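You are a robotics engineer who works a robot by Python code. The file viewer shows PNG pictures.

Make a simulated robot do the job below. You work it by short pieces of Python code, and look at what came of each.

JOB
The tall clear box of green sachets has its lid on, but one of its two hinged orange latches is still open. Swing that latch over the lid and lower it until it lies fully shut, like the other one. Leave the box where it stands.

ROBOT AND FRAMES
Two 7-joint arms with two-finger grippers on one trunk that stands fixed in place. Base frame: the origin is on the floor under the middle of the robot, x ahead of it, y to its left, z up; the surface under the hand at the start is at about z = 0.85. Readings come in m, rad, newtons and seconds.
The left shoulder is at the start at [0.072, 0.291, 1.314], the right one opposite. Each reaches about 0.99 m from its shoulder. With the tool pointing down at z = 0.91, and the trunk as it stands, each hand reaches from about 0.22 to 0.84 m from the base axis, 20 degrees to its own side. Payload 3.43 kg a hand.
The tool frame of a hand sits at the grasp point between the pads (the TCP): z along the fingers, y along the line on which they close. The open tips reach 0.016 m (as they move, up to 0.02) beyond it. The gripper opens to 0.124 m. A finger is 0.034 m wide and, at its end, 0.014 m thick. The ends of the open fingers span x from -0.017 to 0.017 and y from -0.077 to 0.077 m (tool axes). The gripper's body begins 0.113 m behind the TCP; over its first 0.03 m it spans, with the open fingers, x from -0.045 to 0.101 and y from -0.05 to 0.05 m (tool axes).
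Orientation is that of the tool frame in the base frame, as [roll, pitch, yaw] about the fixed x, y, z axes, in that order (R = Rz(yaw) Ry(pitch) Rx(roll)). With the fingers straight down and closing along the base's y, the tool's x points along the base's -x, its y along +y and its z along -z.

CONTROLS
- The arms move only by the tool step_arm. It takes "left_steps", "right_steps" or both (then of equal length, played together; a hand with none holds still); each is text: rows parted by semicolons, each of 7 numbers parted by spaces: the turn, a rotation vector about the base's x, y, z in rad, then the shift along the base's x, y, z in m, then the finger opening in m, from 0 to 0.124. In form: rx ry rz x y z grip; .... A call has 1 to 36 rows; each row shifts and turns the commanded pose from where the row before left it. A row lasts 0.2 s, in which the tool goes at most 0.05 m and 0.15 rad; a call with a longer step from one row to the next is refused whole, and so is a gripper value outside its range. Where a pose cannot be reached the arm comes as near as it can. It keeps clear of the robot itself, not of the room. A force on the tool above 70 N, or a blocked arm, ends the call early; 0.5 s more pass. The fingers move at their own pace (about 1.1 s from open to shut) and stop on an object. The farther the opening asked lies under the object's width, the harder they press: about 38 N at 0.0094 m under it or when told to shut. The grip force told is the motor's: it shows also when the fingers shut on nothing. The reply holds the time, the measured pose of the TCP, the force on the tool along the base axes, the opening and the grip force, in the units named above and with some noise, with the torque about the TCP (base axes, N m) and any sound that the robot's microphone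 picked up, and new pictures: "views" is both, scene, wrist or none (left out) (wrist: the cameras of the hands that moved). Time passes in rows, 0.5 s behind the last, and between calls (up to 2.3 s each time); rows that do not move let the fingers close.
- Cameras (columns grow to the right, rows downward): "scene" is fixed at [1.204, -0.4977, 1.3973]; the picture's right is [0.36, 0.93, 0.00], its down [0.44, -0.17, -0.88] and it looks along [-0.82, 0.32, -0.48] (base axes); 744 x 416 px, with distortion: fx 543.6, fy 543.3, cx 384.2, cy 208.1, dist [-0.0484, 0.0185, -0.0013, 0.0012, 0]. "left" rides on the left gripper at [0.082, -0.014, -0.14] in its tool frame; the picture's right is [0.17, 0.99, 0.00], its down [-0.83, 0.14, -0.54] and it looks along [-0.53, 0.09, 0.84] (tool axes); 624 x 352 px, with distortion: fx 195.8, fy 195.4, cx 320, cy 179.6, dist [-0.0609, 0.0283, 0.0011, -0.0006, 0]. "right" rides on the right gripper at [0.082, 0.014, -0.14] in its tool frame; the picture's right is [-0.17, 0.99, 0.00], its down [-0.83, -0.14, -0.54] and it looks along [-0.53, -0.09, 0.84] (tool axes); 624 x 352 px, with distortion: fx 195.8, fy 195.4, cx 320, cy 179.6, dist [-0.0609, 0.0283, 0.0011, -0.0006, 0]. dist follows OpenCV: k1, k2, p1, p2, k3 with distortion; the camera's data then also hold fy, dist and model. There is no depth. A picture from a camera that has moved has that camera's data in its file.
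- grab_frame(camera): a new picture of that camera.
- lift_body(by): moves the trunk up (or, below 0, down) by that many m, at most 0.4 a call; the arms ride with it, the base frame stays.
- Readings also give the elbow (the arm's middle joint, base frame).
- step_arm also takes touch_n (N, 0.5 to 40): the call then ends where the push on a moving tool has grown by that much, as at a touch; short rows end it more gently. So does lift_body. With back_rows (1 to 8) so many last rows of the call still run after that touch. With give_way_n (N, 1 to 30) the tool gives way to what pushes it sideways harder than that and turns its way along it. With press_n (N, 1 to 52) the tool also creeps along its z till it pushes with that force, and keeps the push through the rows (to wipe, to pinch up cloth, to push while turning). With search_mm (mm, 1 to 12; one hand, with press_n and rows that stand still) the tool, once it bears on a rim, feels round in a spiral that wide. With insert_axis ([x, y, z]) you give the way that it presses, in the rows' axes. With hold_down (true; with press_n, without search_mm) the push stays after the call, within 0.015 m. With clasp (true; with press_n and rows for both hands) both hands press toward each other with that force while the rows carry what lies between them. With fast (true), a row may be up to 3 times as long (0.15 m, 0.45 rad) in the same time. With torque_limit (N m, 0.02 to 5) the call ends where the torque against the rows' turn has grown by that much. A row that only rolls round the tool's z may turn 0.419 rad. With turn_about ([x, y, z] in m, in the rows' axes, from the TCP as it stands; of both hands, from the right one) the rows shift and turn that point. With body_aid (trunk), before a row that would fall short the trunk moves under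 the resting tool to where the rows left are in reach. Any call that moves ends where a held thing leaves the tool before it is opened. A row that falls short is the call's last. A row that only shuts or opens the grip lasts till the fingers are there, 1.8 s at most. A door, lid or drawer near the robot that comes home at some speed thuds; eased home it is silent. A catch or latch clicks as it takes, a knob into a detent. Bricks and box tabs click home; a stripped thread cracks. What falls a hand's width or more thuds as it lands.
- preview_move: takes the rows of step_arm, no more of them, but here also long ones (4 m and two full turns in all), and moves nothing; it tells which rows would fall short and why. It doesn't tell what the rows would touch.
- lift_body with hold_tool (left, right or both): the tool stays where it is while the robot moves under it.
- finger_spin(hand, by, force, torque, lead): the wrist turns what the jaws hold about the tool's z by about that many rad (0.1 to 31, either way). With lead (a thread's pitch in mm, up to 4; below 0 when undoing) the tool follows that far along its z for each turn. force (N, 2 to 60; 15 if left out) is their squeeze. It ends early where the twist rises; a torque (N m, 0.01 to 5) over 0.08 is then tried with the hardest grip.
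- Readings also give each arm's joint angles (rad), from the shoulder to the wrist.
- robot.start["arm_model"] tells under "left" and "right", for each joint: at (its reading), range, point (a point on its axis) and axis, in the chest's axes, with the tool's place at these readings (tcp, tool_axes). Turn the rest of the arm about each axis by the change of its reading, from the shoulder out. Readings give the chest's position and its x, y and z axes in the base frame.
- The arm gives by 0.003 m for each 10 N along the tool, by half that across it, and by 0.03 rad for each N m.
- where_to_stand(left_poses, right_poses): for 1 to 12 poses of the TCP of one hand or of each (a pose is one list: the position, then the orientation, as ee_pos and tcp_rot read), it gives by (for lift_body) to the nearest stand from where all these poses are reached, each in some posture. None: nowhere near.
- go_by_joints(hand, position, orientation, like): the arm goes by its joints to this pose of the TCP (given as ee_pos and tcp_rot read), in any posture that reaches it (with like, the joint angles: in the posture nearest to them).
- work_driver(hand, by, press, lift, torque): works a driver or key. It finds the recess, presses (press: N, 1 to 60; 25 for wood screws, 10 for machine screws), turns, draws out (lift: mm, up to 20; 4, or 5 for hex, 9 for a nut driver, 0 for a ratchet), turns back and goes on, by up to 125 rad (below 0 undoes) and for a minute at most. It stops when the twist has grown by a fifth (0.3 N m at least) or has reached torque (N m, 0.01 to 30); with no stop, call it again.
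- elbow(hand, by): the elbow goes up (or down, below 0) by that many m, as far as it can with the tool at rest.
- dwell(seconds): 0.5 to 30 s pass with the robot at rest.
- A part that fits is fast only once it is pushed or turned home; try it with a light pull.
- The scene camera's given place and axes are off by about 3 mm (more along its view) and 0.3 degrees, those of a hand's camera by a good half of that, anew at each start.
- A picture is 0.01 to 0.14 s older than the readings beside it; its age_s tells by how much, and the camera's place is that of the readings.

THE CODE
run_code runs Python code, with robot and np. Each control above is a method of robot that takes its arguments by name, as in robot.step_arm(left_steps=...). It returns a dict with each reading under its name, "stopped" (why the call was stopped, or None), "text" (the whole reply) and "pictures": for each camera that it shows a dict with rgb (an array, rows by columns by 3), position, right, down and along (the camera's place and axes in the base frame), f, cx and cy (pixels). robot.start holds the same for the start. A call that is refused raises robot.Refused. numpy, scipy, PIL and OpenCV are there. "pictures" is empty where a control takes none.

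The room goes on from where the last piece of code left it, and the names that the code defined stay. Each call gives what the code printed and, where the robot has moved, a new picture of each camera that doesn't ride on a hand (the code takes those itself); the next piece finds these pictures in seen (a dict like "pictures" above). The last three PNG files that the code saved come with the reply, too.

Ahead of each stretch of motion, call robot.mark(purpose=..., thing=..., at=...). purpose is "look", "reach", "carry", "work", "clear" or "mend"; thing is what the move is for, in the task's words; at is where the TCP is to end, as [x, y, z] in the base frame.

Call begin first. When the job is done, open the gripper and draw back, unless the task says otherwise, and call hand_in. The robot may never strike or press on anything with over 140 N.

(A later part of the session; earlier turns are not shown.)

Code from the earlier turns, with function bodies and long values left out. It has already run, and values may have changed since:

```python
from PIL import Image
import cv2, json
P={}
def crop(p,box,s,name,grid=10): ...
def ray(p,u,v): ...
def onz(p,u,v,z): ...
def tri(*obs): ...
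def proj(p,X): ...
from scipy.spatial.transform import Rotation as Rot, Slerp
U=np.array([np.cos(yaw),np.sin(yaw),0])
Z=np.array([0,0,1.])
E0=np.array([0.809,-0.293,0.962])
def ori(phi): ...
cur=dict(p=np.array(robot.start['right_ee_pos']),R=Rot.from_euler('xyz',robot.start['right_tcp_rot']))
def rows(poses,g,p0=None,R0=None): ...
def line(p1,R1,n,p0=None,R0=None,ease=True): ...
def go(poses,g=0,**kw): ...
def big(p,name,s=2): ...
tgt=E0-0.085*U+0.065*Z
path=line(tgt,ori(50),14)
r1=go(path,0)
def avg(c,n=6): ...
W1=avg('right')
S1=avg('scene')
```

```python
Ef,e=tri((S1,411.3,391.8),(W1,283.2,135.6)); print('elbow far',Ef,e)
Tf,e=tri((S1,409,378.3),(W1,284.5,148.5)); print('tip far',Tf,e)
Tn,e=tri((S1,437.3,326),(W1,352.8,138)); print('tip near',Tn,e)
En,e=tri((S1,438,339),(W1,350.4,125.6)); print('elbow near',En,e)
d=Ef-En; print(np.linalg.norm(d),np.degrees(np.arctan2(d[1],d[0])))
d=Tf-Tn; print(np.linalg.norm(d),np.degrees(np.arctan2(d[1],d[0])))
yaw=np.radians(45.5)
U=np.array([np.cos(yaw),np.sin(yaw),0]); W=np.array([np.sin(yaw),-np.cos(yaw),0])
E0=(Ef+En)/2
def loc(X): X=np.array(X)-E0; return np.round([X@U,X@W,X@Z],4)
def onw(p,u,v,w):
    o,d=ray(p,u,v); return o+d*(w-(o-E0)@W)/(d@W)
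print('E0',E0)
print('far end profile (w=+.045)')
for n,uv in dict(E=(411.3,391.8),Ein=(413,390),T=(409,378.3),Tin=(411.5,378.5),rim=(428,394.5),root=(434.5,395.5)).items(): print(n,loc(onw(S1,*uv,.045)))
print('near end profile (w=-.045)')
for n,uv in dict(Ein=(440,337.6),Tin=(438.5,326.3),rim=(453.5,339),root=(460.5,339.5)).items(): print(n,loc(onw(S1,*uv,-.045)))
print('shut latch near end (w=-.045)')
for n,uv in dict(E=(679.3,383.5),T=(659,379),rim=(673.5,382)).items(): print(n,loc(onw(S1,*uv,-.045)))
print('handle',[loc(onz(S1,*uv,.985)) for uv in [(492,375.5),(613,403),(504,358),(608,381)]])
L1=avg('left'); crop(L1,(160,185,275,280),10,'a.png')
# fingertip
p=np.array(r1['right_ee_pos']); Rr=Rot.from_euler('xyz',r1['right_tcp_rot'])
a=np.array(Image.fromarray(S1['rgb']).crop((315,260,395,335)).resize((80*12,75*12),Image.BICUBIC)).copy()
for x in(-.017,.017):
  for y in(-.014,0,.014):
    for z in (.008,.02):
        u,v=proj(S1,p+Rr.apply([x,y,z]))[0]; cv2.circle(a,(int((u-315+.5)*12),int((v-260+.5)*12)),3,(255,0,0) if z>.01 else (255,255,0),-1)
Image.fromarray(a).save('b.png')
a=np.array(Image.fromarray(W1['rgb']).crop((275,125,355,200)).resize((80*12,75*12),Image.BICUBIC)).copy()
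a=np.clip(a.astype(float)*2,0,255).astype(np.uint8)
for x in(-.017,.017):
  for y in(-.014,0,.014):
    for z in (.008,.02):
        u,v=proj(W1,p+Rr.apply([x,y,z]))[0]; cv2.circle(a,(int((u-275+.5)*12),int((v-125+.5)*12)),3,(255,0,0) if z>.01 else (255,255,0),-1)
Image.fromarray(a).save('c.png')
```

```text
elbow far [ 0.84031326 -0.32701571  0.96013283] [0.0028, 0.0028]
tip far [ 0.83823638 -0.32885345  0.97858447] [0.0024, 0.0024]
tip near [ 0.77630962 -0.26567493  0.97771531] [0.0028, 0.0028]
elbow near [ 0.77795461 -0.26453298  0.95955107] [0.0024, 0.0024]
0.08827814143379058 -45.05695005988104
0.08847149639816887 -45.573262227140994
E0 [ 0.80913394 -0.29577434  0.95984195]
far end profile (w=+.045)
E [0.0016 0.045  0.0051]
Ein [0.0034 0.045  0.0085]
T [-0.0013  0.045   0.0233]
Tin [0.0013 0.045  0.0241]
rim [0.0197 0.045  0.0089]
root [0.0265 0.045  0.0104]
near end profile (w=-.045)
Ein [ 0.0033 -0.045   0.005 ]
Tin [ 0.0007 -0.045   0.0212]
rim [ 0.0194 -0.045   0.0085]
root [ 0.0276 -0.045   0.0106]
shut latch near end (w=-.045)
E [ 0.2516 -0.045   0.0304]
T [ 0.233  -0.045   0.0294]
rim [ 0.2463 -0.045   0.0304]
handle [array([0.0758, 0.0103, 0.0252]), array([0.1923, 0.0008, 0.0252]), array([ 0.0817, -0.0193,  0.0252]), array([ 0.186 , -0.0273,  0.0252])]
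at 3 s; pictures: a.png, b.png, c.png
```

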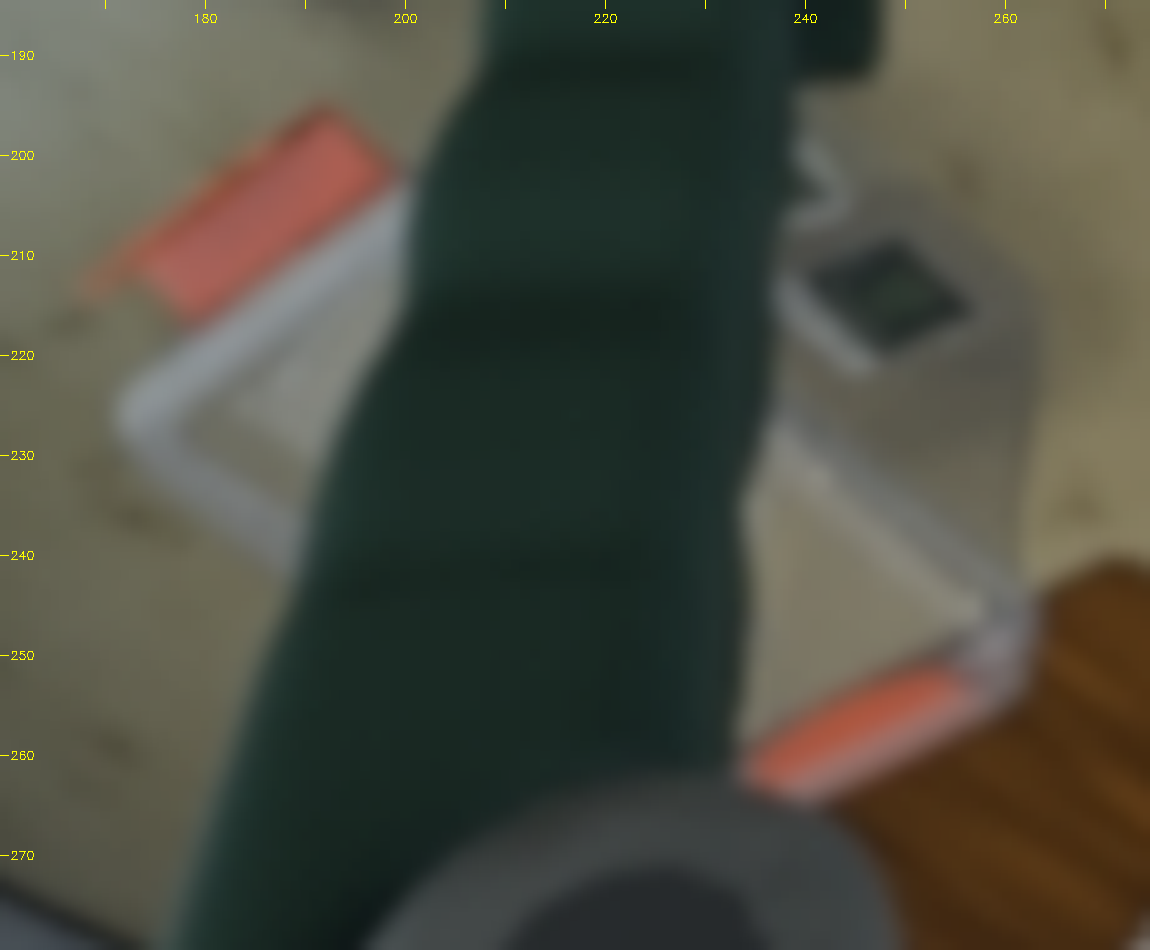

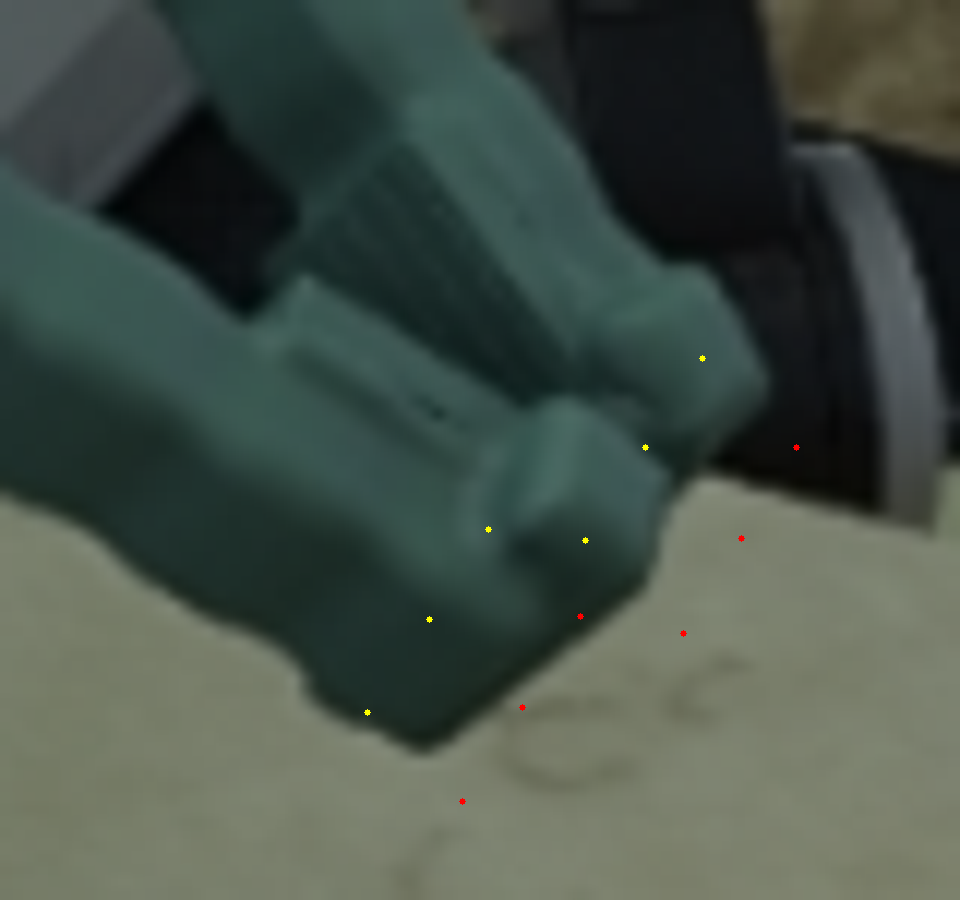

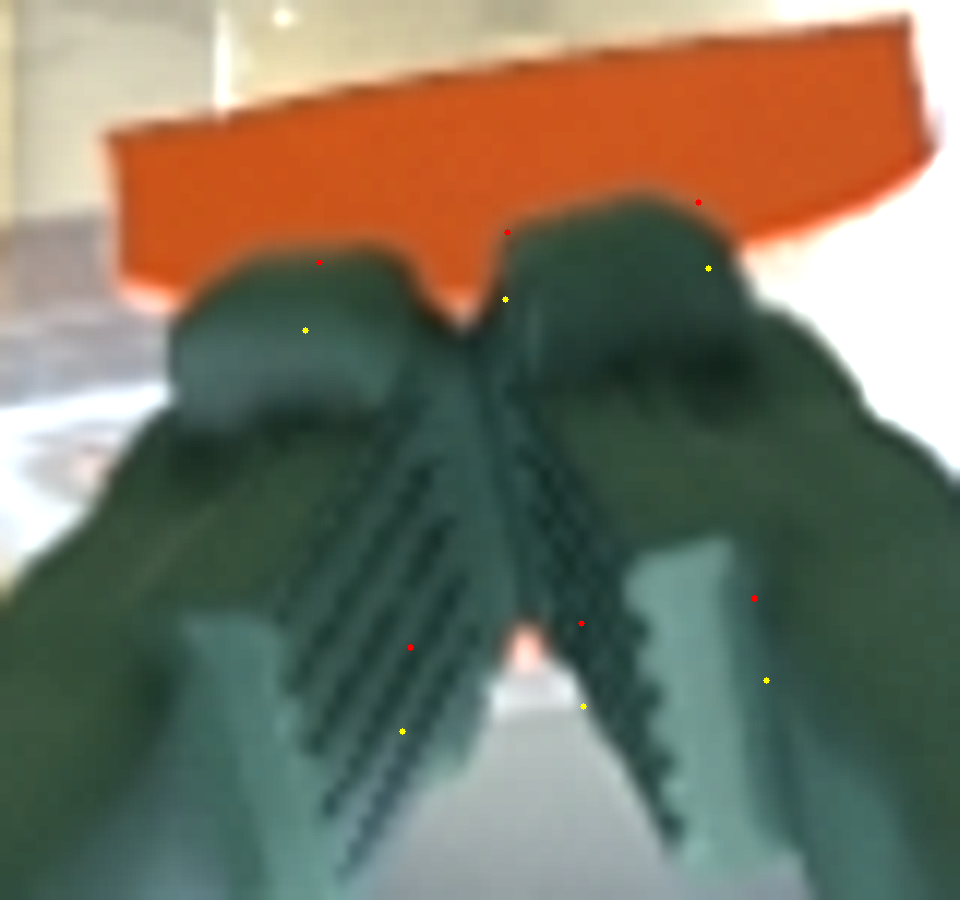

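```python
def enh(p,box,s,name,lo=None,hi=None):
    q=dict(p); a=p['rgb'].astype(float); c=a[box[1]:box[3],box[0]:box[2]]
    lo=np.percentile(c,2) if lo is None else lo; hi=np.percentile(c,99) if hi is None else hi
    q['rgb']=np.clip((a-lo)/(hi-lo)*255,0,255).astype(np.uint8); crop(q,box,s,name)
S1=avg('scene',12); W1=avg('right',12); L1=avg('left',12)
enh(S1,(420,300,570,416),9,'a.png',60,200)
enh(S1,(550,310,700,416),9,'b.png',50,200)
enh(W1,(330,125,390,185),16,'c.png',60,255)
```

```text
at 3 s; pictures: a.png, b.png, c.png
```

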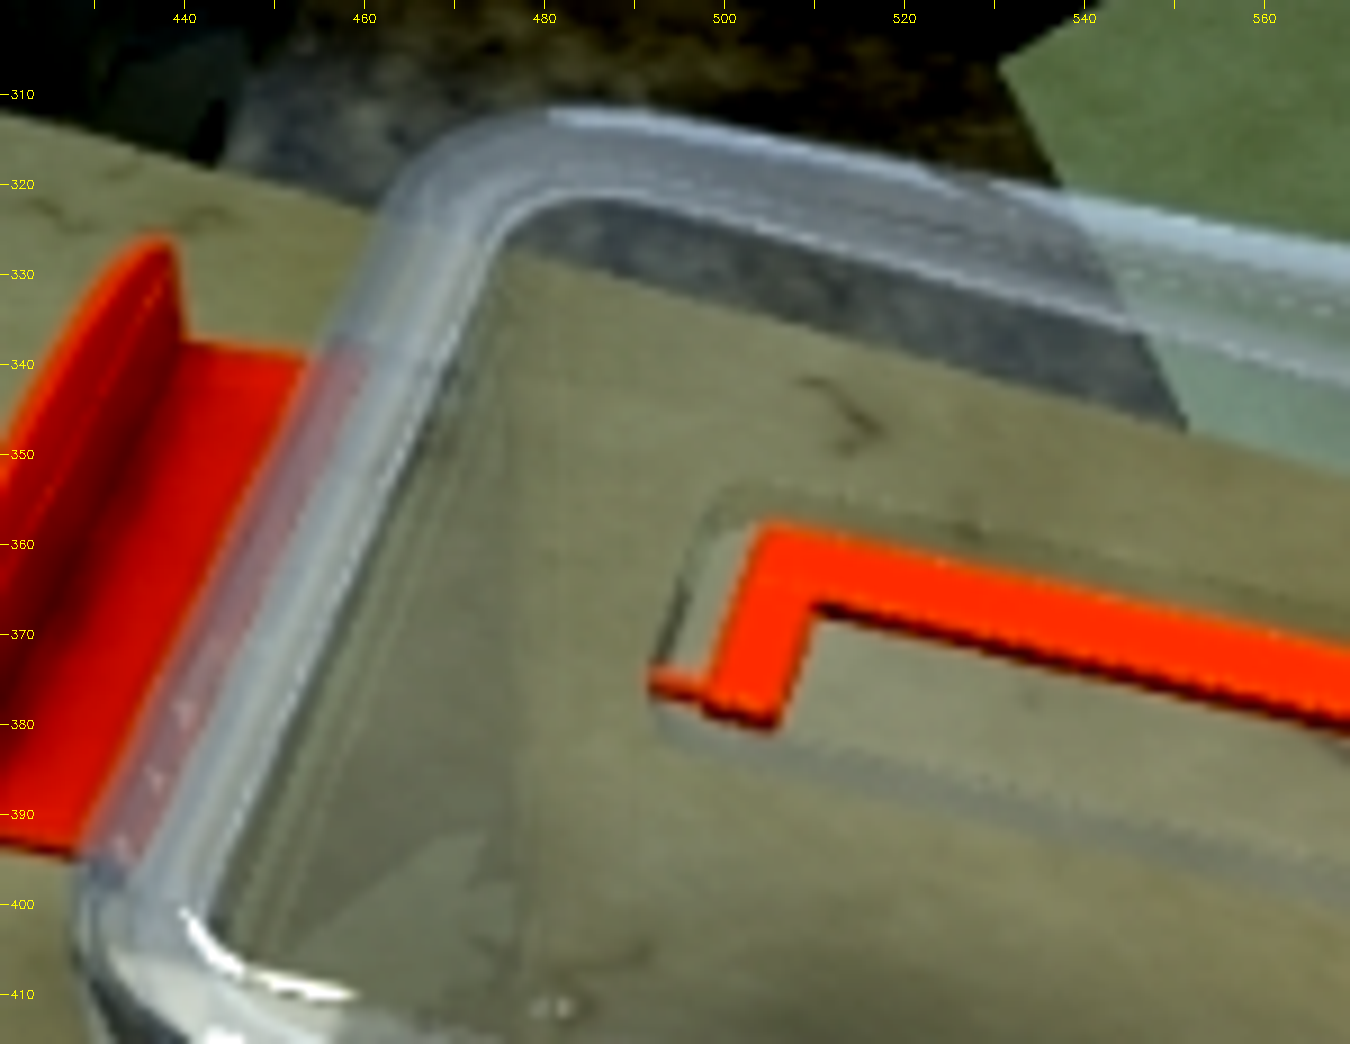

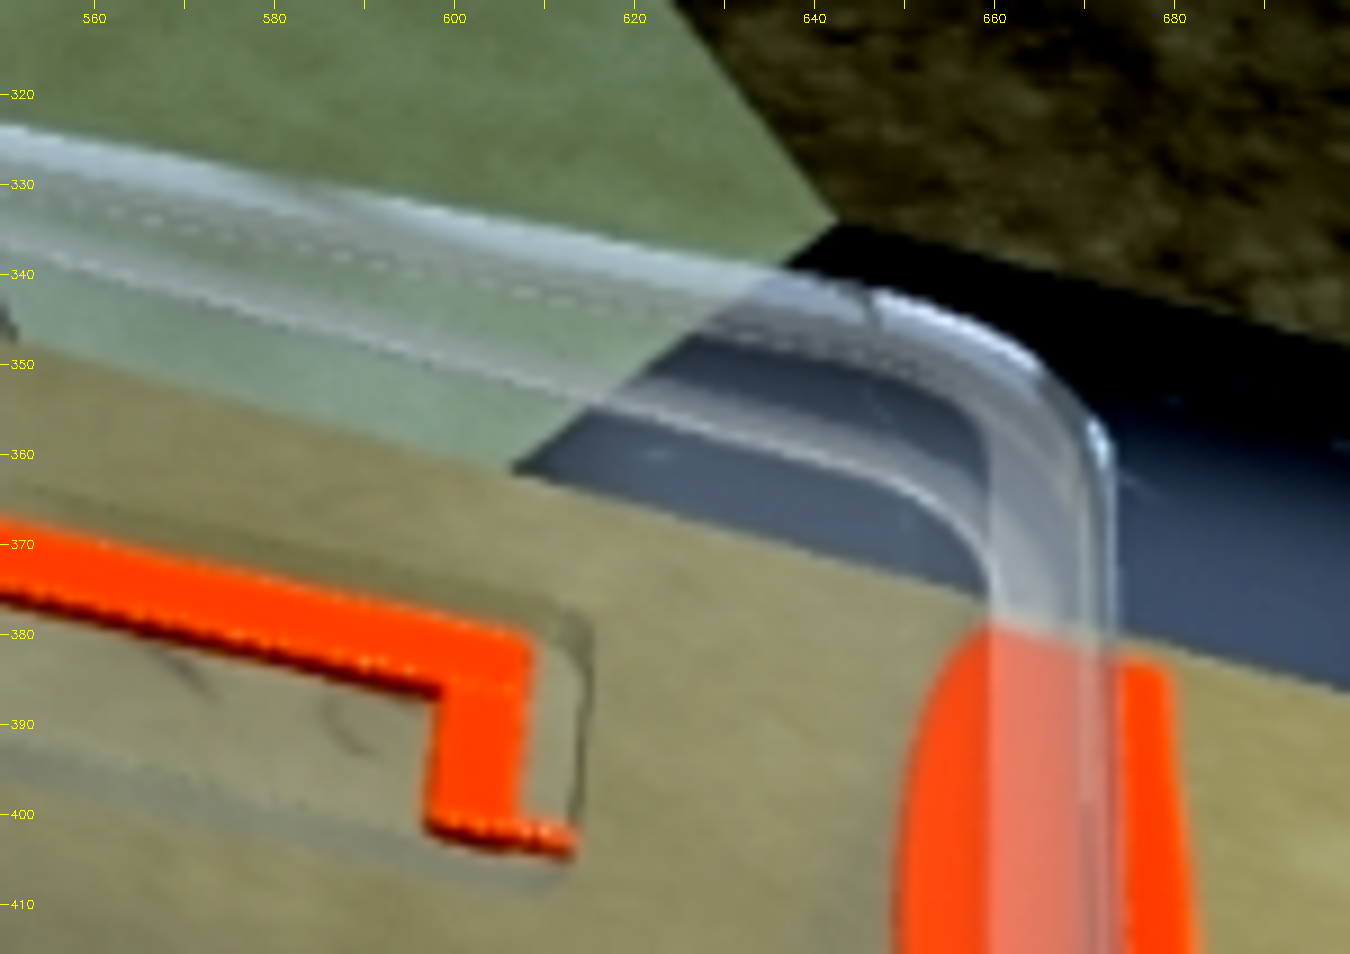

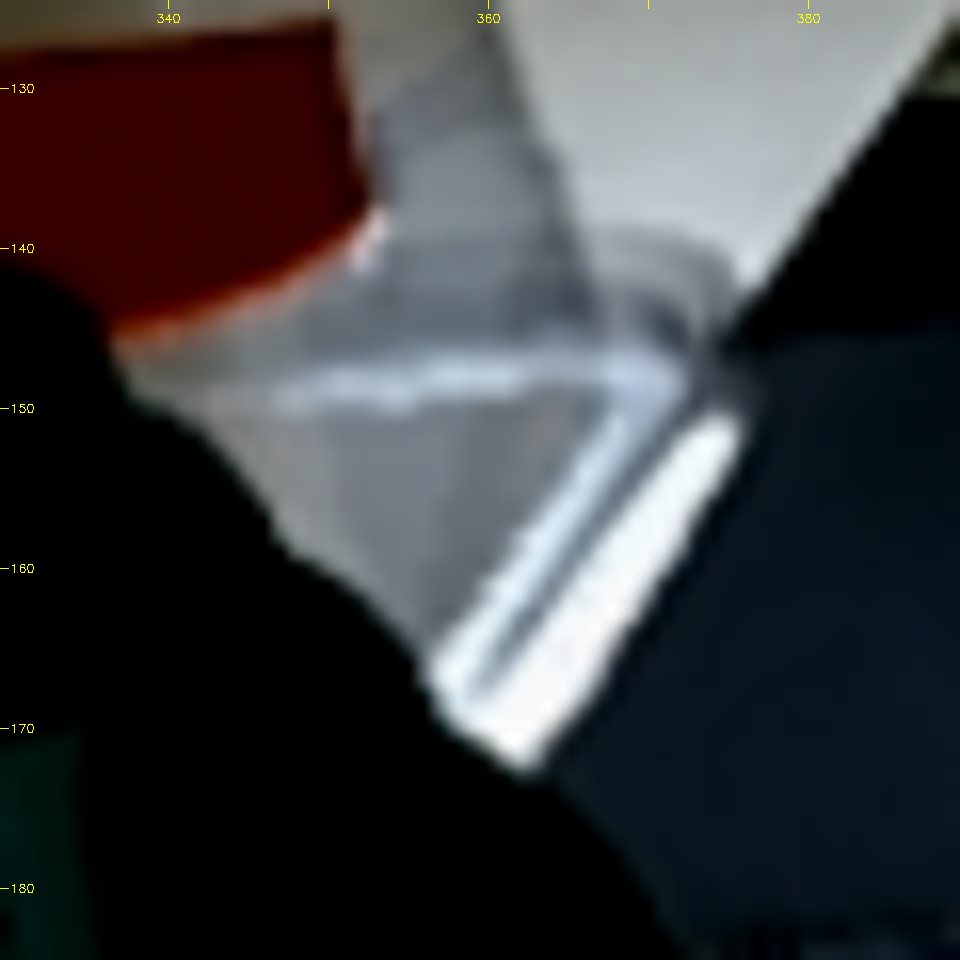

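```python
for z in (0.975,0.985):
    print('z',z)
    for n,uvs in dict(boxrim_side=[(500,322.8),(570,342.3),(640,360.7)],lid_side=[(500,312.8),(570,327),(640,340)],
                  boxrim_near=[(473,331),(443.5,399)],lid_near=[(462,323),(453.5,339),(428,394)],boxrim_far=[(660,376),(659.5,415)],lid_far=[(673.5,365),(674.3,415)],
                  shut=[(679.3,383.5),(682.3,415),(659,379),(648.7,410)]).items():
        print('  ',n,[list(loc(onz(S1,*uv,z))[:2]) for uv in uvs])
# box foot from wrist view
print('foot',[list(loc(onz(W1,*uv,0.85))[:2]) for uv in [(290,86),(335,80),(277,95),(348,86)]])
def line3(p,a,b,q,c,d):
    o1,d1=ray(p,*a);_,d2=ray(p,*b); n1=np.cross(d1,d2)
    out=[]
    for uv in (c,d):
        o,dd=ray(q,*uv); out.append(loc(o+dd*((o1-o)@n1)/(dd@n1)))
    return out
print('lid side edge',line3(S1,(500,312.8),(640,340),W1,(376,152),(362.5,172.5)))
print('shut latch',tri((S1,659,379),(L1,253,251))[0]-0, loc(tri((S1,659,379),(L1,253,251))[0]))
```

```text
z 0.975
   boxrim_side [[np.float64(0.0635), np.float64(-0.0858)], [np.float64(0.1438), np.float64(-0.0832)], [np.float64(0.2177), np.float64(-0.0823)]]
   lid_side [[np.float64(0.0595), np.float64(-0.1039)], [np.float64(0.1407), np.float64(-0.1099)], [np.float64(0.2172), np.float64(-0.1175)]]
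   boxrim_near [[np.float64(0.038), np.float64(-0.0595)], [np.float64(0.0374), np.float64(0.05)]]
   lid_near [[np.float64(0.0224), np.float64(-0.0681)], [np.float64(0.0212), np.float64(-0.0378)], [np.float64(0.0211), np.float64(0.0499)]]
   boxrim_far [[np.float64(0.2376), np.float64(-0.0663)], [np.float64(0.2364), np.float64(-0.0108)]]
   lid_far [[np.float64(0.2514), np.float64(-0.0891)], [np.float64(0.2498), np.float64(-0.0163)]]
   shut [[np.float64(0.256), np.float64(-0.0625)], [np.float64(0.257), np.float64(-0.0192)], [np.float64(0.2365), np.float64(-0.0613)], [np.float64(0.2267), np.float64(-0.0135)]]
z 0.985
   boxrim_side [[np.float64(0.0652), np.float64(-0.0737)], [np.float64(0.1436), np.float64(-0.0712)], [np.float64(0.2157), np.float64(-0.0704)]]
   lid_side [[np.float64(0.0612), np.float64(-0.0914)], [np.float64(0.1406), np.float64(-0.0973)], [np.float64(0.2152), np.float64(-0.1047)]]
   boxrim_near [[np.float64(0.0402), np.float64(-0.048)], [np.float64(0.0396), np.float64(0.0589)]]
   lid_near [[np.float64(0.025), np.float64(-0.0564)], [np.float64(0.0238), np.float64(-0.0268)], [np.float64(0.0237), np.float64(0.0587)]]
   boxrim_far [[np.float64(0.2351), np.float64(-0.0547)], [np.float64(0.234), np.float64(-0.0006)]]
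   lid_far [[np.float64(0.2486), np.float64(-0.077)], [np.float64(0.247), np.float64(-0.0059)]]
   shut [[np.float64(0.2531), np.float64(-0.051)], [np.float64(0.2541), np.float64(-0.0087)], [np.float64(0.2341), np.float64(-0.0499)], [np.float64(0.2244), np.float64(-0.0031)]]
foot [[np.float64(0.0547), np.float64(0.0377)], [np.float64(0.0575), np.float64(-0.0388)], [np.float64(0.0743), np.float64(0.0656)], [np.float64(0.0804), np.float64(-0.0628)]]
lid side edge [array([-0.0094, -0.0665,  0.0401]), array([ 0.0848, -0.0631,  0.0492])]
shut latch [ 0.93969676 -0.10061581  0.98893423] [ 0.2307 -0.0437  0.0291]
at 3 s; pictures: none, as the robot has not moved
```

```python
yaw=np.radians(45.0)
U=np.array([np.cos(yaw),np.sin(yaw),0]); W=np.array([np.sin(yaw),-np.cos(yaw),0])
def P3(s,z,w=0): return E0+s*U+z*Z+w*W
p0=cur['p'].copy(); p2=P3(-0.021,-0.014); p1=P3(-0.055,-0.008)
n=8; t=np.arange(1,n+1)/n; t=0.3*t+0.7*(3*t*t-2*t**3)
sl=Slerp([0,1],Rot.concatenate([cur['R'],ori(50)]))
path=[((1-k)**2*p0+2*k*(1-k)*p1+k*k*p2, sl(min(k,1))) for k in t]
for q,_ in path: print(loc(q))
later=[(P3(-0.015,0.012),ori(50)),(P3(-0.005,0.026),ori(50)),(P3(0.02,0.058),ori(50)),(P3(0.04,0.064),ori(50)),(P3(0.04,0.05),ori(50)),(P3(-0.04,0.14),ori(50))]
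print(robot.preview_move(right_steps=rows(path+later,0))['text'])
robot.mark(purpose='reach',thing='open orange latch',at=[float(v) for v in p2])
r2=go(path,0)
W2=avg('right'); S2=avg('scene')
crop(S2,(370,310,490,416),9,'a.png'); enh(W2,(250,110,390,220),8,'b.png',0,170)
print(loc(r2['right_ee_pos']))
```

```text
[-0.0792  0.0021  0.0573]
[-0.0725  0.0016  0.0418]
[-0.0636  0.0011  0.0247]
[-0.0535  0.0006  0.0093]
[-0.043   0.0003 -0.0023]
[-0.0333  0.0001 -0.0094]
[-0.0256  0.     -0.0129]
[-0.021  0.    -0.014]
every row is in reach
{'stopped': None, 'time_s': 5.3, 'right_ee_pos': [0.7927, -0.309, 0.9459], 'right_tcp_rot': [3.137, 0.875, -2.358], 'right_wrist_force': [-0.1, 0.7, -0.2], 'right_ft_torque': [0.02, -0.04, -0.01], 'right_width': 0.0, 'right_grip_force': 35.8, 'right_joint angles': [-1.047, 2.443, 0.778, 1.222, 0.049, 0.321, 1.686], 'right_elbow': [0.3841, -0.5229, 1.3109], "right joints allow a turn about the tool's z of": [1.396, -4.887]}
['time_s: 5.3']
[-0.021  -0.0023 -0.0139]
at 5 s; pictures: scene, a.png, b.png
```

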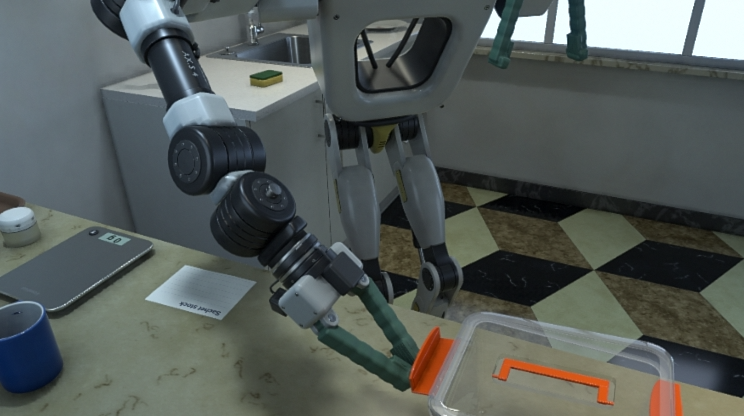

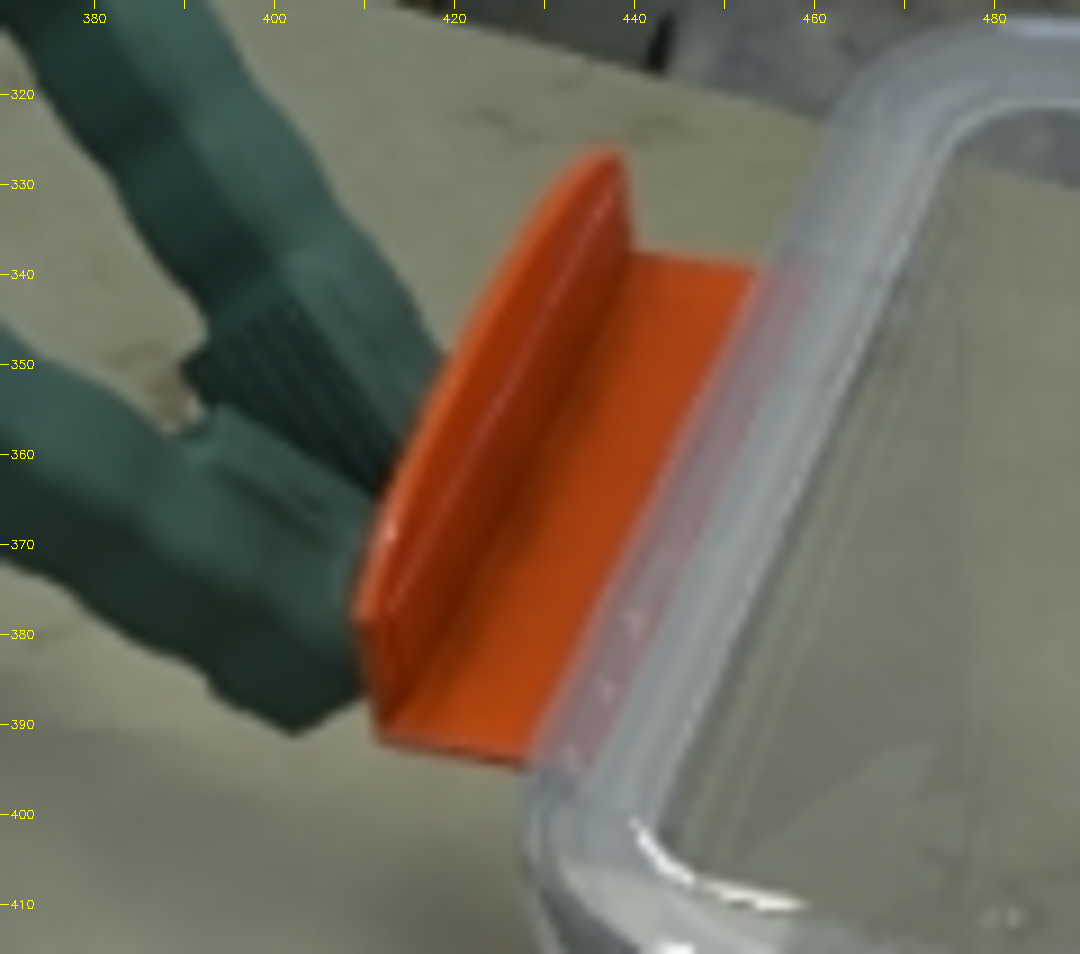

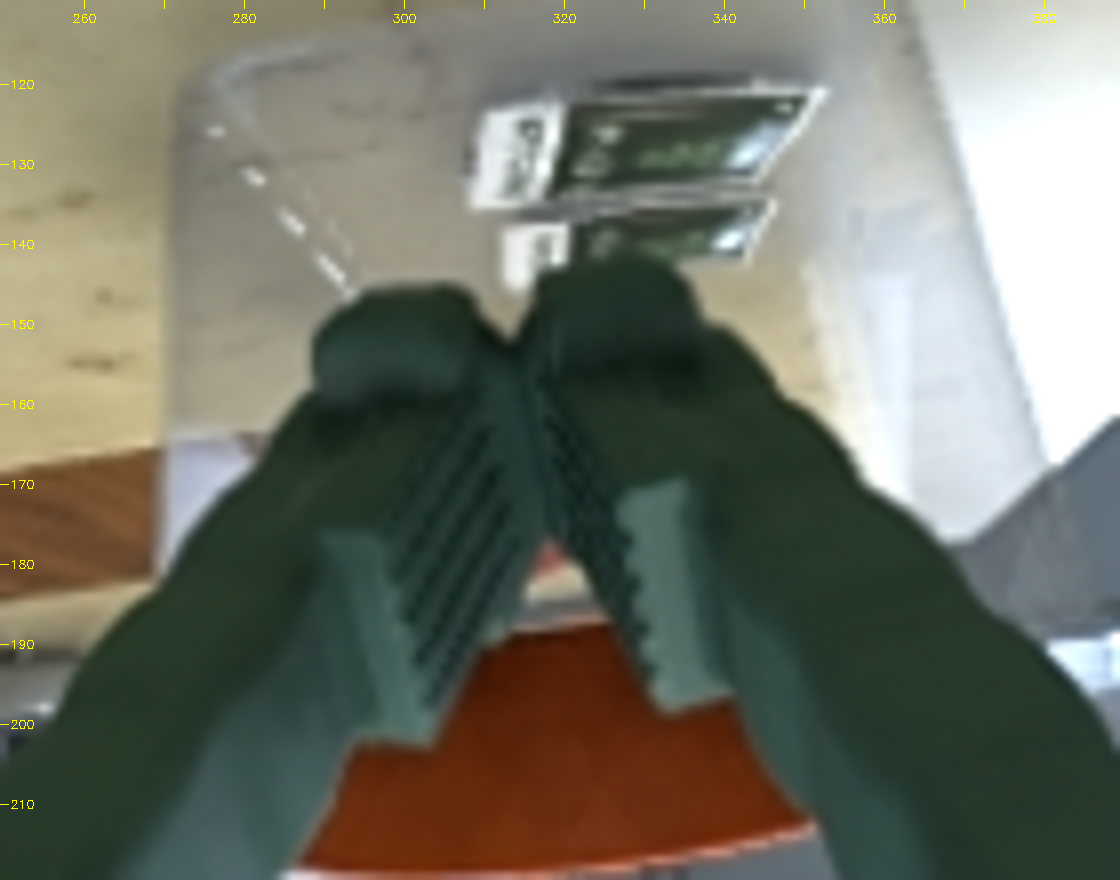

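```python
def ons(p,u,v,s):
    o,d=ray(p,u,v); return o+d*(s-(o-E0)@U)/(d@U)
for s in(-0.003,0,0.003):
    print(s,'W2 elbow',loc(ons(W2,318,188.3,s)),'W1 elbow',loc(ons(W1,317,129.8,s)),'W2 tip',loc(ons(W2,318,215.8,s)))
p=np.array(r2['right_ee_pos']); Rr=Rot.from_euler('xyz',r2['right_tcp_rot'])
for zt in(.016,.018,.02): print(zt,'B pred',proj(S2,p+Rr.apply([.017,-.014,zt])),'obs (402,391.3)')
p=np.array(r1['right_ee_pos']); Rr=Rot.from_euler('xyz',r1['right_tcp_rot'])
for zt in(.016,.018,.02): print(zt,'B pred',proj(S1,p+Rr.apply([.017,-.014,zt])),'obs (350,322.3)')
# open tips at the start, for the scene camera's bias
a=np.array(Image.fromarray(P['scene']['rgb']).crop((150,50,310,110)).resize((160*8,60*8),Image.BICUBIC)).copy()
p=np.array(robot.start['right_ee_pos']); Rr=Rot.from_euler('xyz',robot.start['right_tcp_rot'])
for x in(-.017,.017):
  for y in(-.076,-.062,.062,.076):
    u,v=proj(P['scene'],p+Rr.apply([x,y,.016]))[0]; cv2.circle(a,(int((u-150+.5)*8),int((v-50+.5)*8)),3,(255,0,0),-1)
Image.fromarray(a).save('a.png')
```

```text
-0.003 W2 elbow [-0.003   0.0053 -0.0025] W1 elbow [-0.003   0.0013 -0.0016] W2 tip [-0.003   0.0085  0.0223]
0 W2 elbow [ 0.      0.0056 -0.0028] W1 elbow [-0.      0.0013 -0.0028] W2 tip [0.     0.0089 0.0224]
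0.003 W2 elbow [ 0.003   0.0059 -0.0031] W1 elbow [ 0.003   0.0014 -0.004 ] W2 tip [0.003  0.0093 0.0226]
0.016 B pred [[403.23254181 391.80246068]] obs (402,391.3)
0.018 B pred [[404.47392776 393.01502613]] obs (402,391.3)
0.02 B pred [[405.71481193 394.22693648]] obs (402,391.3)
0.016 B pred [[350.42566215 323.81809025]] obs (350,322.3)
0.018 B pred [[351.7491804  325.05698727]] obs (350,322.3)
0.02 B pred [[353.07198032 326.29503039]] obs (350,322.3)
at 5 s; pictures: a.png
```

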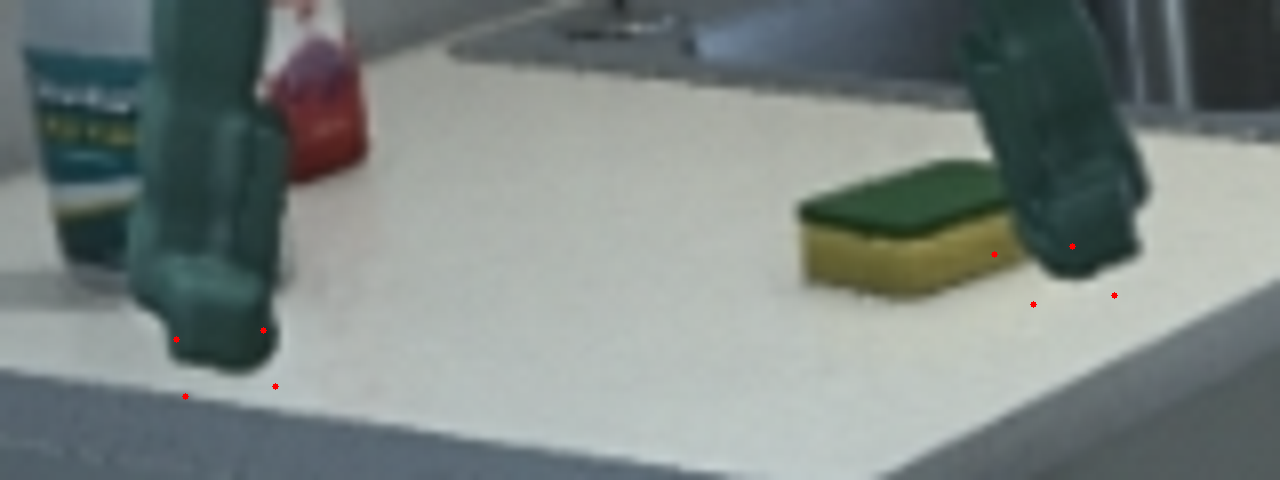

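```python
H=np.array([0.0245,0.001]); rE=0.0245; offA=np.array([0.0245,0.0014])
def Apos(b):
    e=np.array([-np.cos(np.radians(b)),np.sin(np.radians(b))])
    if b<=40: return H+rE*e+0.007*np.array([0.766,-0.643])
    return H+(0.0175+0.003*(b-40)/35)*e
path=[]
for b in (-12,-3,6,15,24,33,42,51,58):
    t=Apos(b)-offA; path.append((P3(*t),ori(50))); print(b,np.round(t,4))
robot.mark(purpose='work',thing='open orange latch',at=[float(v) for v in path[-1][0]])
r3=go(path,0,touch_n=6)
W3=avg('right'); S3=avg('scene')
crop(S3,(370,300,490,416),9,'a.png'); enh(W3,(240,90,400,220),7,'b.png',0,170)
print(loc(r3['right_ee_pos']))
```

```text
-12 [-0.0186 -0.01  ]
-3 [-0.0191 -0.0062]
6 [-0.019  -0.0023]
15 [-0.0183  0.0014]
24 [-0.017   0.0051]
33 [-0.0152  0.0084]
42 [-0.0131  0.0114]
51 [-0.0116  0.0139]
58 [-0.0101  0.0157]
{'stopped': None, 'time_s': 7.4, 'right_ee_pos': [0.8023, -0.3025, 0.9759], 'right_tcp_rot': [3.137, 0.875, -2.358], 'right_wrist_force': [0.3, -0.3, 0.8], 'right_ft_torque': [0.02, -0.03, 0.0], 'right_width': 0.0, 'right_grip_force': 35.0, 'right_joint angles': [-0.99, 2.449, 0.782, 1.241, 0.007, 0.328, 1.707], 'right_elbow': [0.382, -0.518, 1.3285], "right joints allow a turn about the tool's z of": [1.396, -4.887]}
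['time_s: 7.4']
[-0.0096 -0.0001  0.0161]
at 7 s; pictures: scene, a.png, b.png
```

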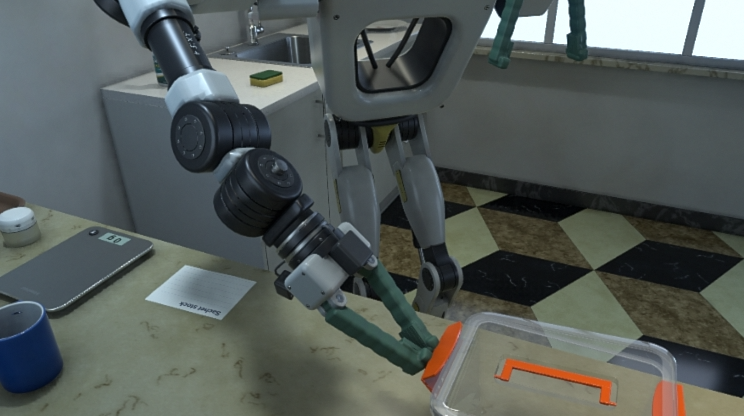

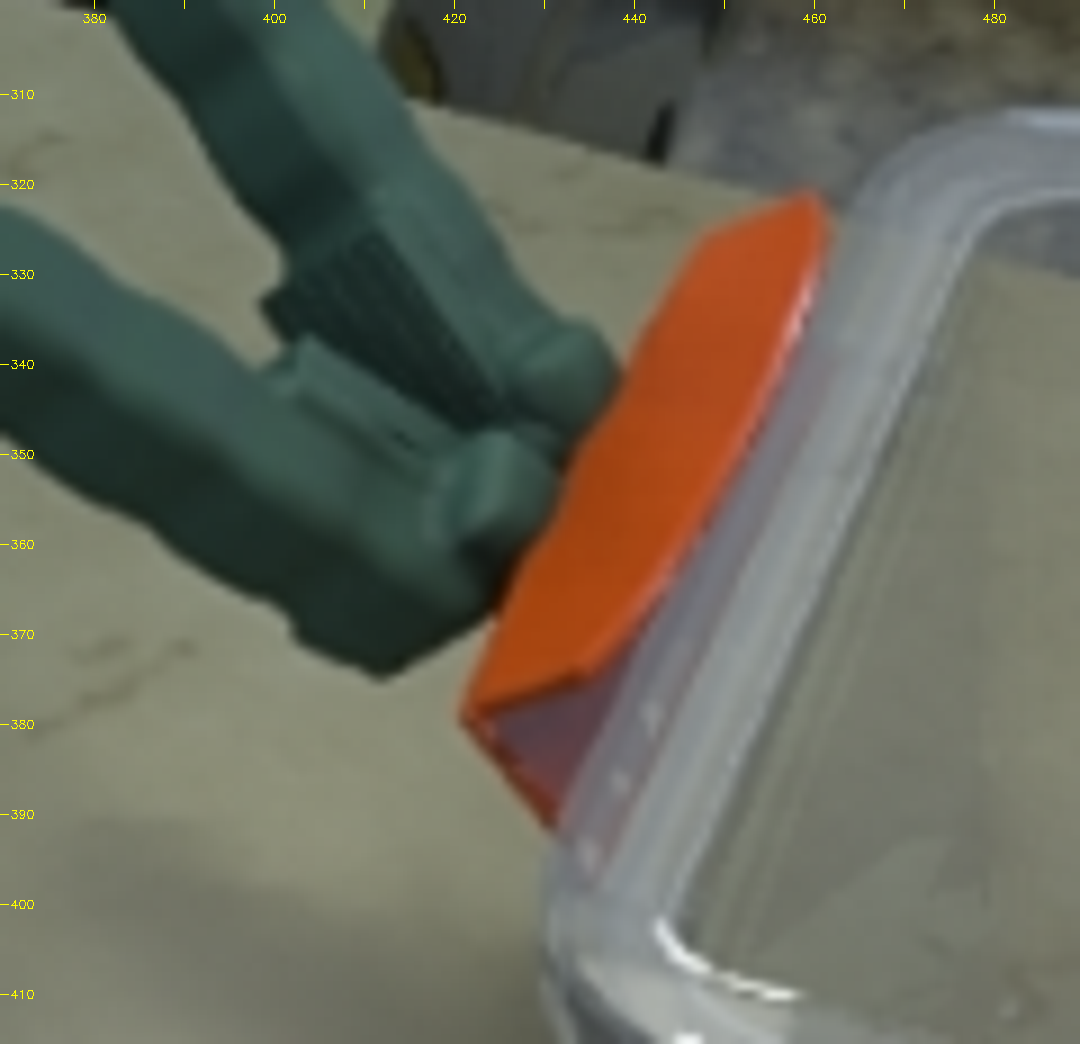

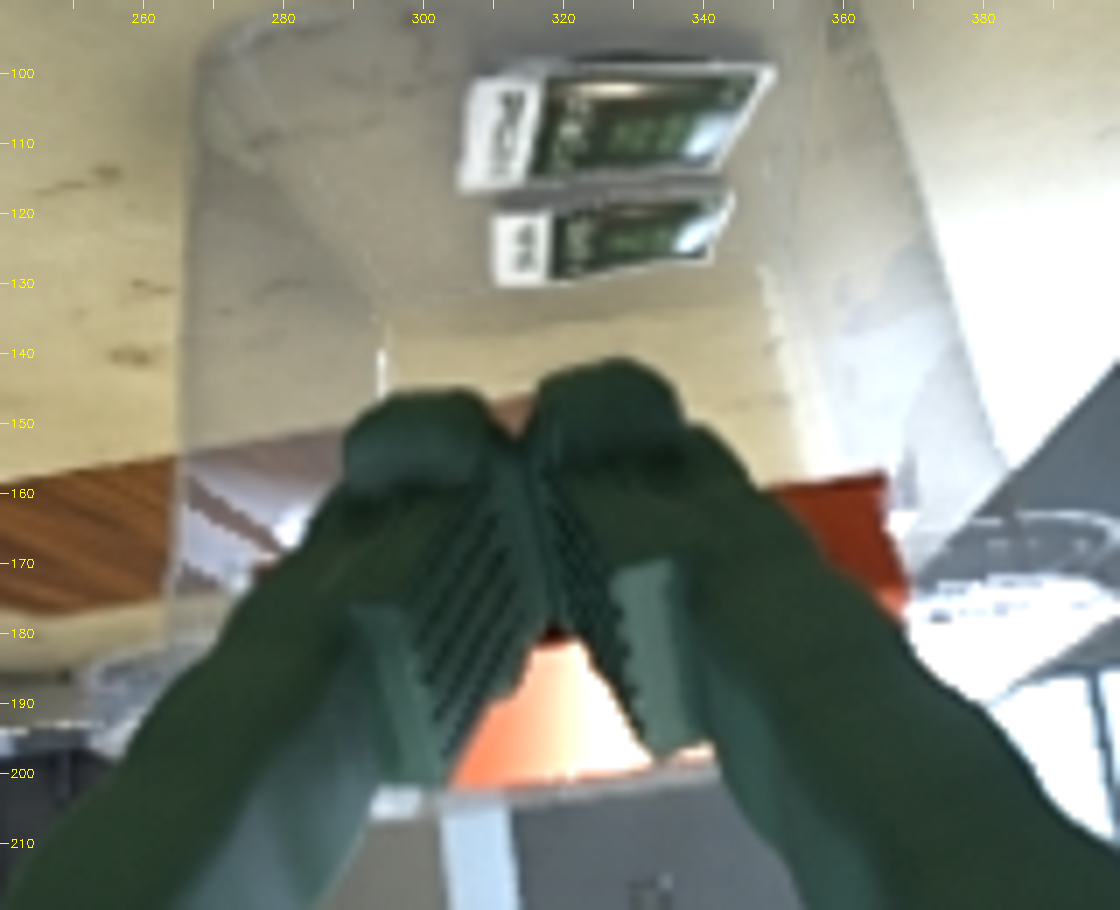

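```python
def prof(Sx,pts,w):
    out={n:loc(onw(Sx,*uv,w)) for n,uv in pts.items()}; return out
a=prof(S3,dict(E=(420.6,378.5),T=(434,373.5),low=(431,392),root=(436.5,397)),.045); print(a)
d=a['T']-a['E']; print('hook angle',np.degrees(np.arctan2(d[2],d[0])))
a=prof(S3,dict(E=(447.5,326.3),T=(459.5,320.5)),-.045); print(a)
d=a['T']-a['E']; print('hook angle',np.degrees(np.arctan2(d[2],d[0])))
a=prof(S1,dict(E=(411.3,391.8),T=(409,378.3),root=(434.5,395.5)),.045); print(a)
for s in (0.012,0.016): print('elbow',loc(ons(W3,319,181,s)))
print('tip',loc(ons(W3,321,200.5,0.036)))
print('root',loc(ons(W3,365.5,157,0.027)))
def shift(A,B,box):
    f=lambda p:cv2.cvtColor(p['rgb'],cv2.COLOR_RGB2LAB)[...,1].astype(np.float32)[box[1]:box[3],box[0]:box[2]]
    out=[]
    for p in (A,B):
        m=np.clip(f(p)-140,0,20); yy,xx=np.mgrid[:m.shape[0],:m.shape[1]]; out.append(np.array([(m*xx).sum(),(m*yy).sum()])/m.sum())
    return out[1]-out[0]
print('handle shift px',shift(S1,S3,(485,350,635,414)),'far latch',shift(S1,S3,(640,372,705,416)))
```

```text
{'E': array([0.0114, 0.045 , 0.0281]), 'T': array([0.025 , 0.045 , 0.0405]), 'low': array([0.0231, 0.045 , 0.014 ]), 'root': array([0.0292, 0.045 , 0.0095])}
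hook angle 42.357454705935275
{'E': array([ 0.0109, -0.045 ,  0.0248]), 'T': array([ 0.0241, -0.045 ,  0.0378])}
hook angle 44.56263613247928
{'E': array([0.002 , 0.045 , 0.0052]), 'T': array([-0.001 ,  0.045 ,  0.0233]), 'root': array([0.027 , 0.045 , 0.0107])}
elbow [0.012  0.003  0.0193]
elbow [0.016  0.0034 0.0188]
tip [0.036  0.0059 0.0371]
root [ 0.027  -0.0457 -0.0002]
handle shift px [2.2152267  0.50702032] far latch [2.702893   0.55287325]
at 7 s; pictures: none, as the robot has not moved
```

```python
H=np.array([0.0285,0.002])
path=[]
for b,r in ((55,0.0208),(62,0.0212),(69,0.0216),(75,0.022),(79,0.0222)):
    t=H+r*np.array([-np.cos(np.radians(b)),np.sin(np.radians(b))])-offA-np.array([0.0005,0.0004]); path.append((P3(*t),ori(50))); print(b,np.round(t,4))
robot.mark(purpose='work',thing='open orange latch',at=[float(v) for v in path[-1][0]])
r4=go(path,0,touch_n=6)
W4=avg('right'); S4=avg('scene')
crop(S4,(380,300,500,416),9,'a.png'); enh(W4,(240,90,400,220),7,'b.png',0,170)
print(loc(r4['right_ee_pos']))
print('handle shift px',shift(S1,S4,(485,350,635,414)),'far latch',shift(S1,S4,(640,372,705,416)))
```

```text
55 [-0.0084  0.0172]
62 [-0.0065  0.0189]
69 [-0.0042  0.0204]
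75 [-0.0022  0.0215]
79 [-0.0007  0.022 ]
{'stopped': None, 'time_s': 8.8, 'right_ee_pos': [0.8082, -0.2962, 0.9835], 'right_tcp_rot': [3.137, 0.875, -2.36], 'right_wrist_force': [-0.6, 0.7, -0.5], 'right_ft_torque': [0.0, 0.02, -0.01], 'right_width': 0.0, 'right_grip_force': 35.4, 'right_joint angles': [-0.984, 2.466, 0.789, 1.225, -0.003, 0.332, 1.719], 'right_elbow': [0.3837, -0.5141, 1.3338], "right joints allow a turn about the tool's z of": [1.396, -4.887]}
['time_s: 8.8', 'heard: click']
[-0.001  -0.0004  0.0237]
handle shift px [6.7516013  1.79717474] far latch [1.33167698 0.33990798]
at 9 s; pictures: scene, a.png, b.png
```

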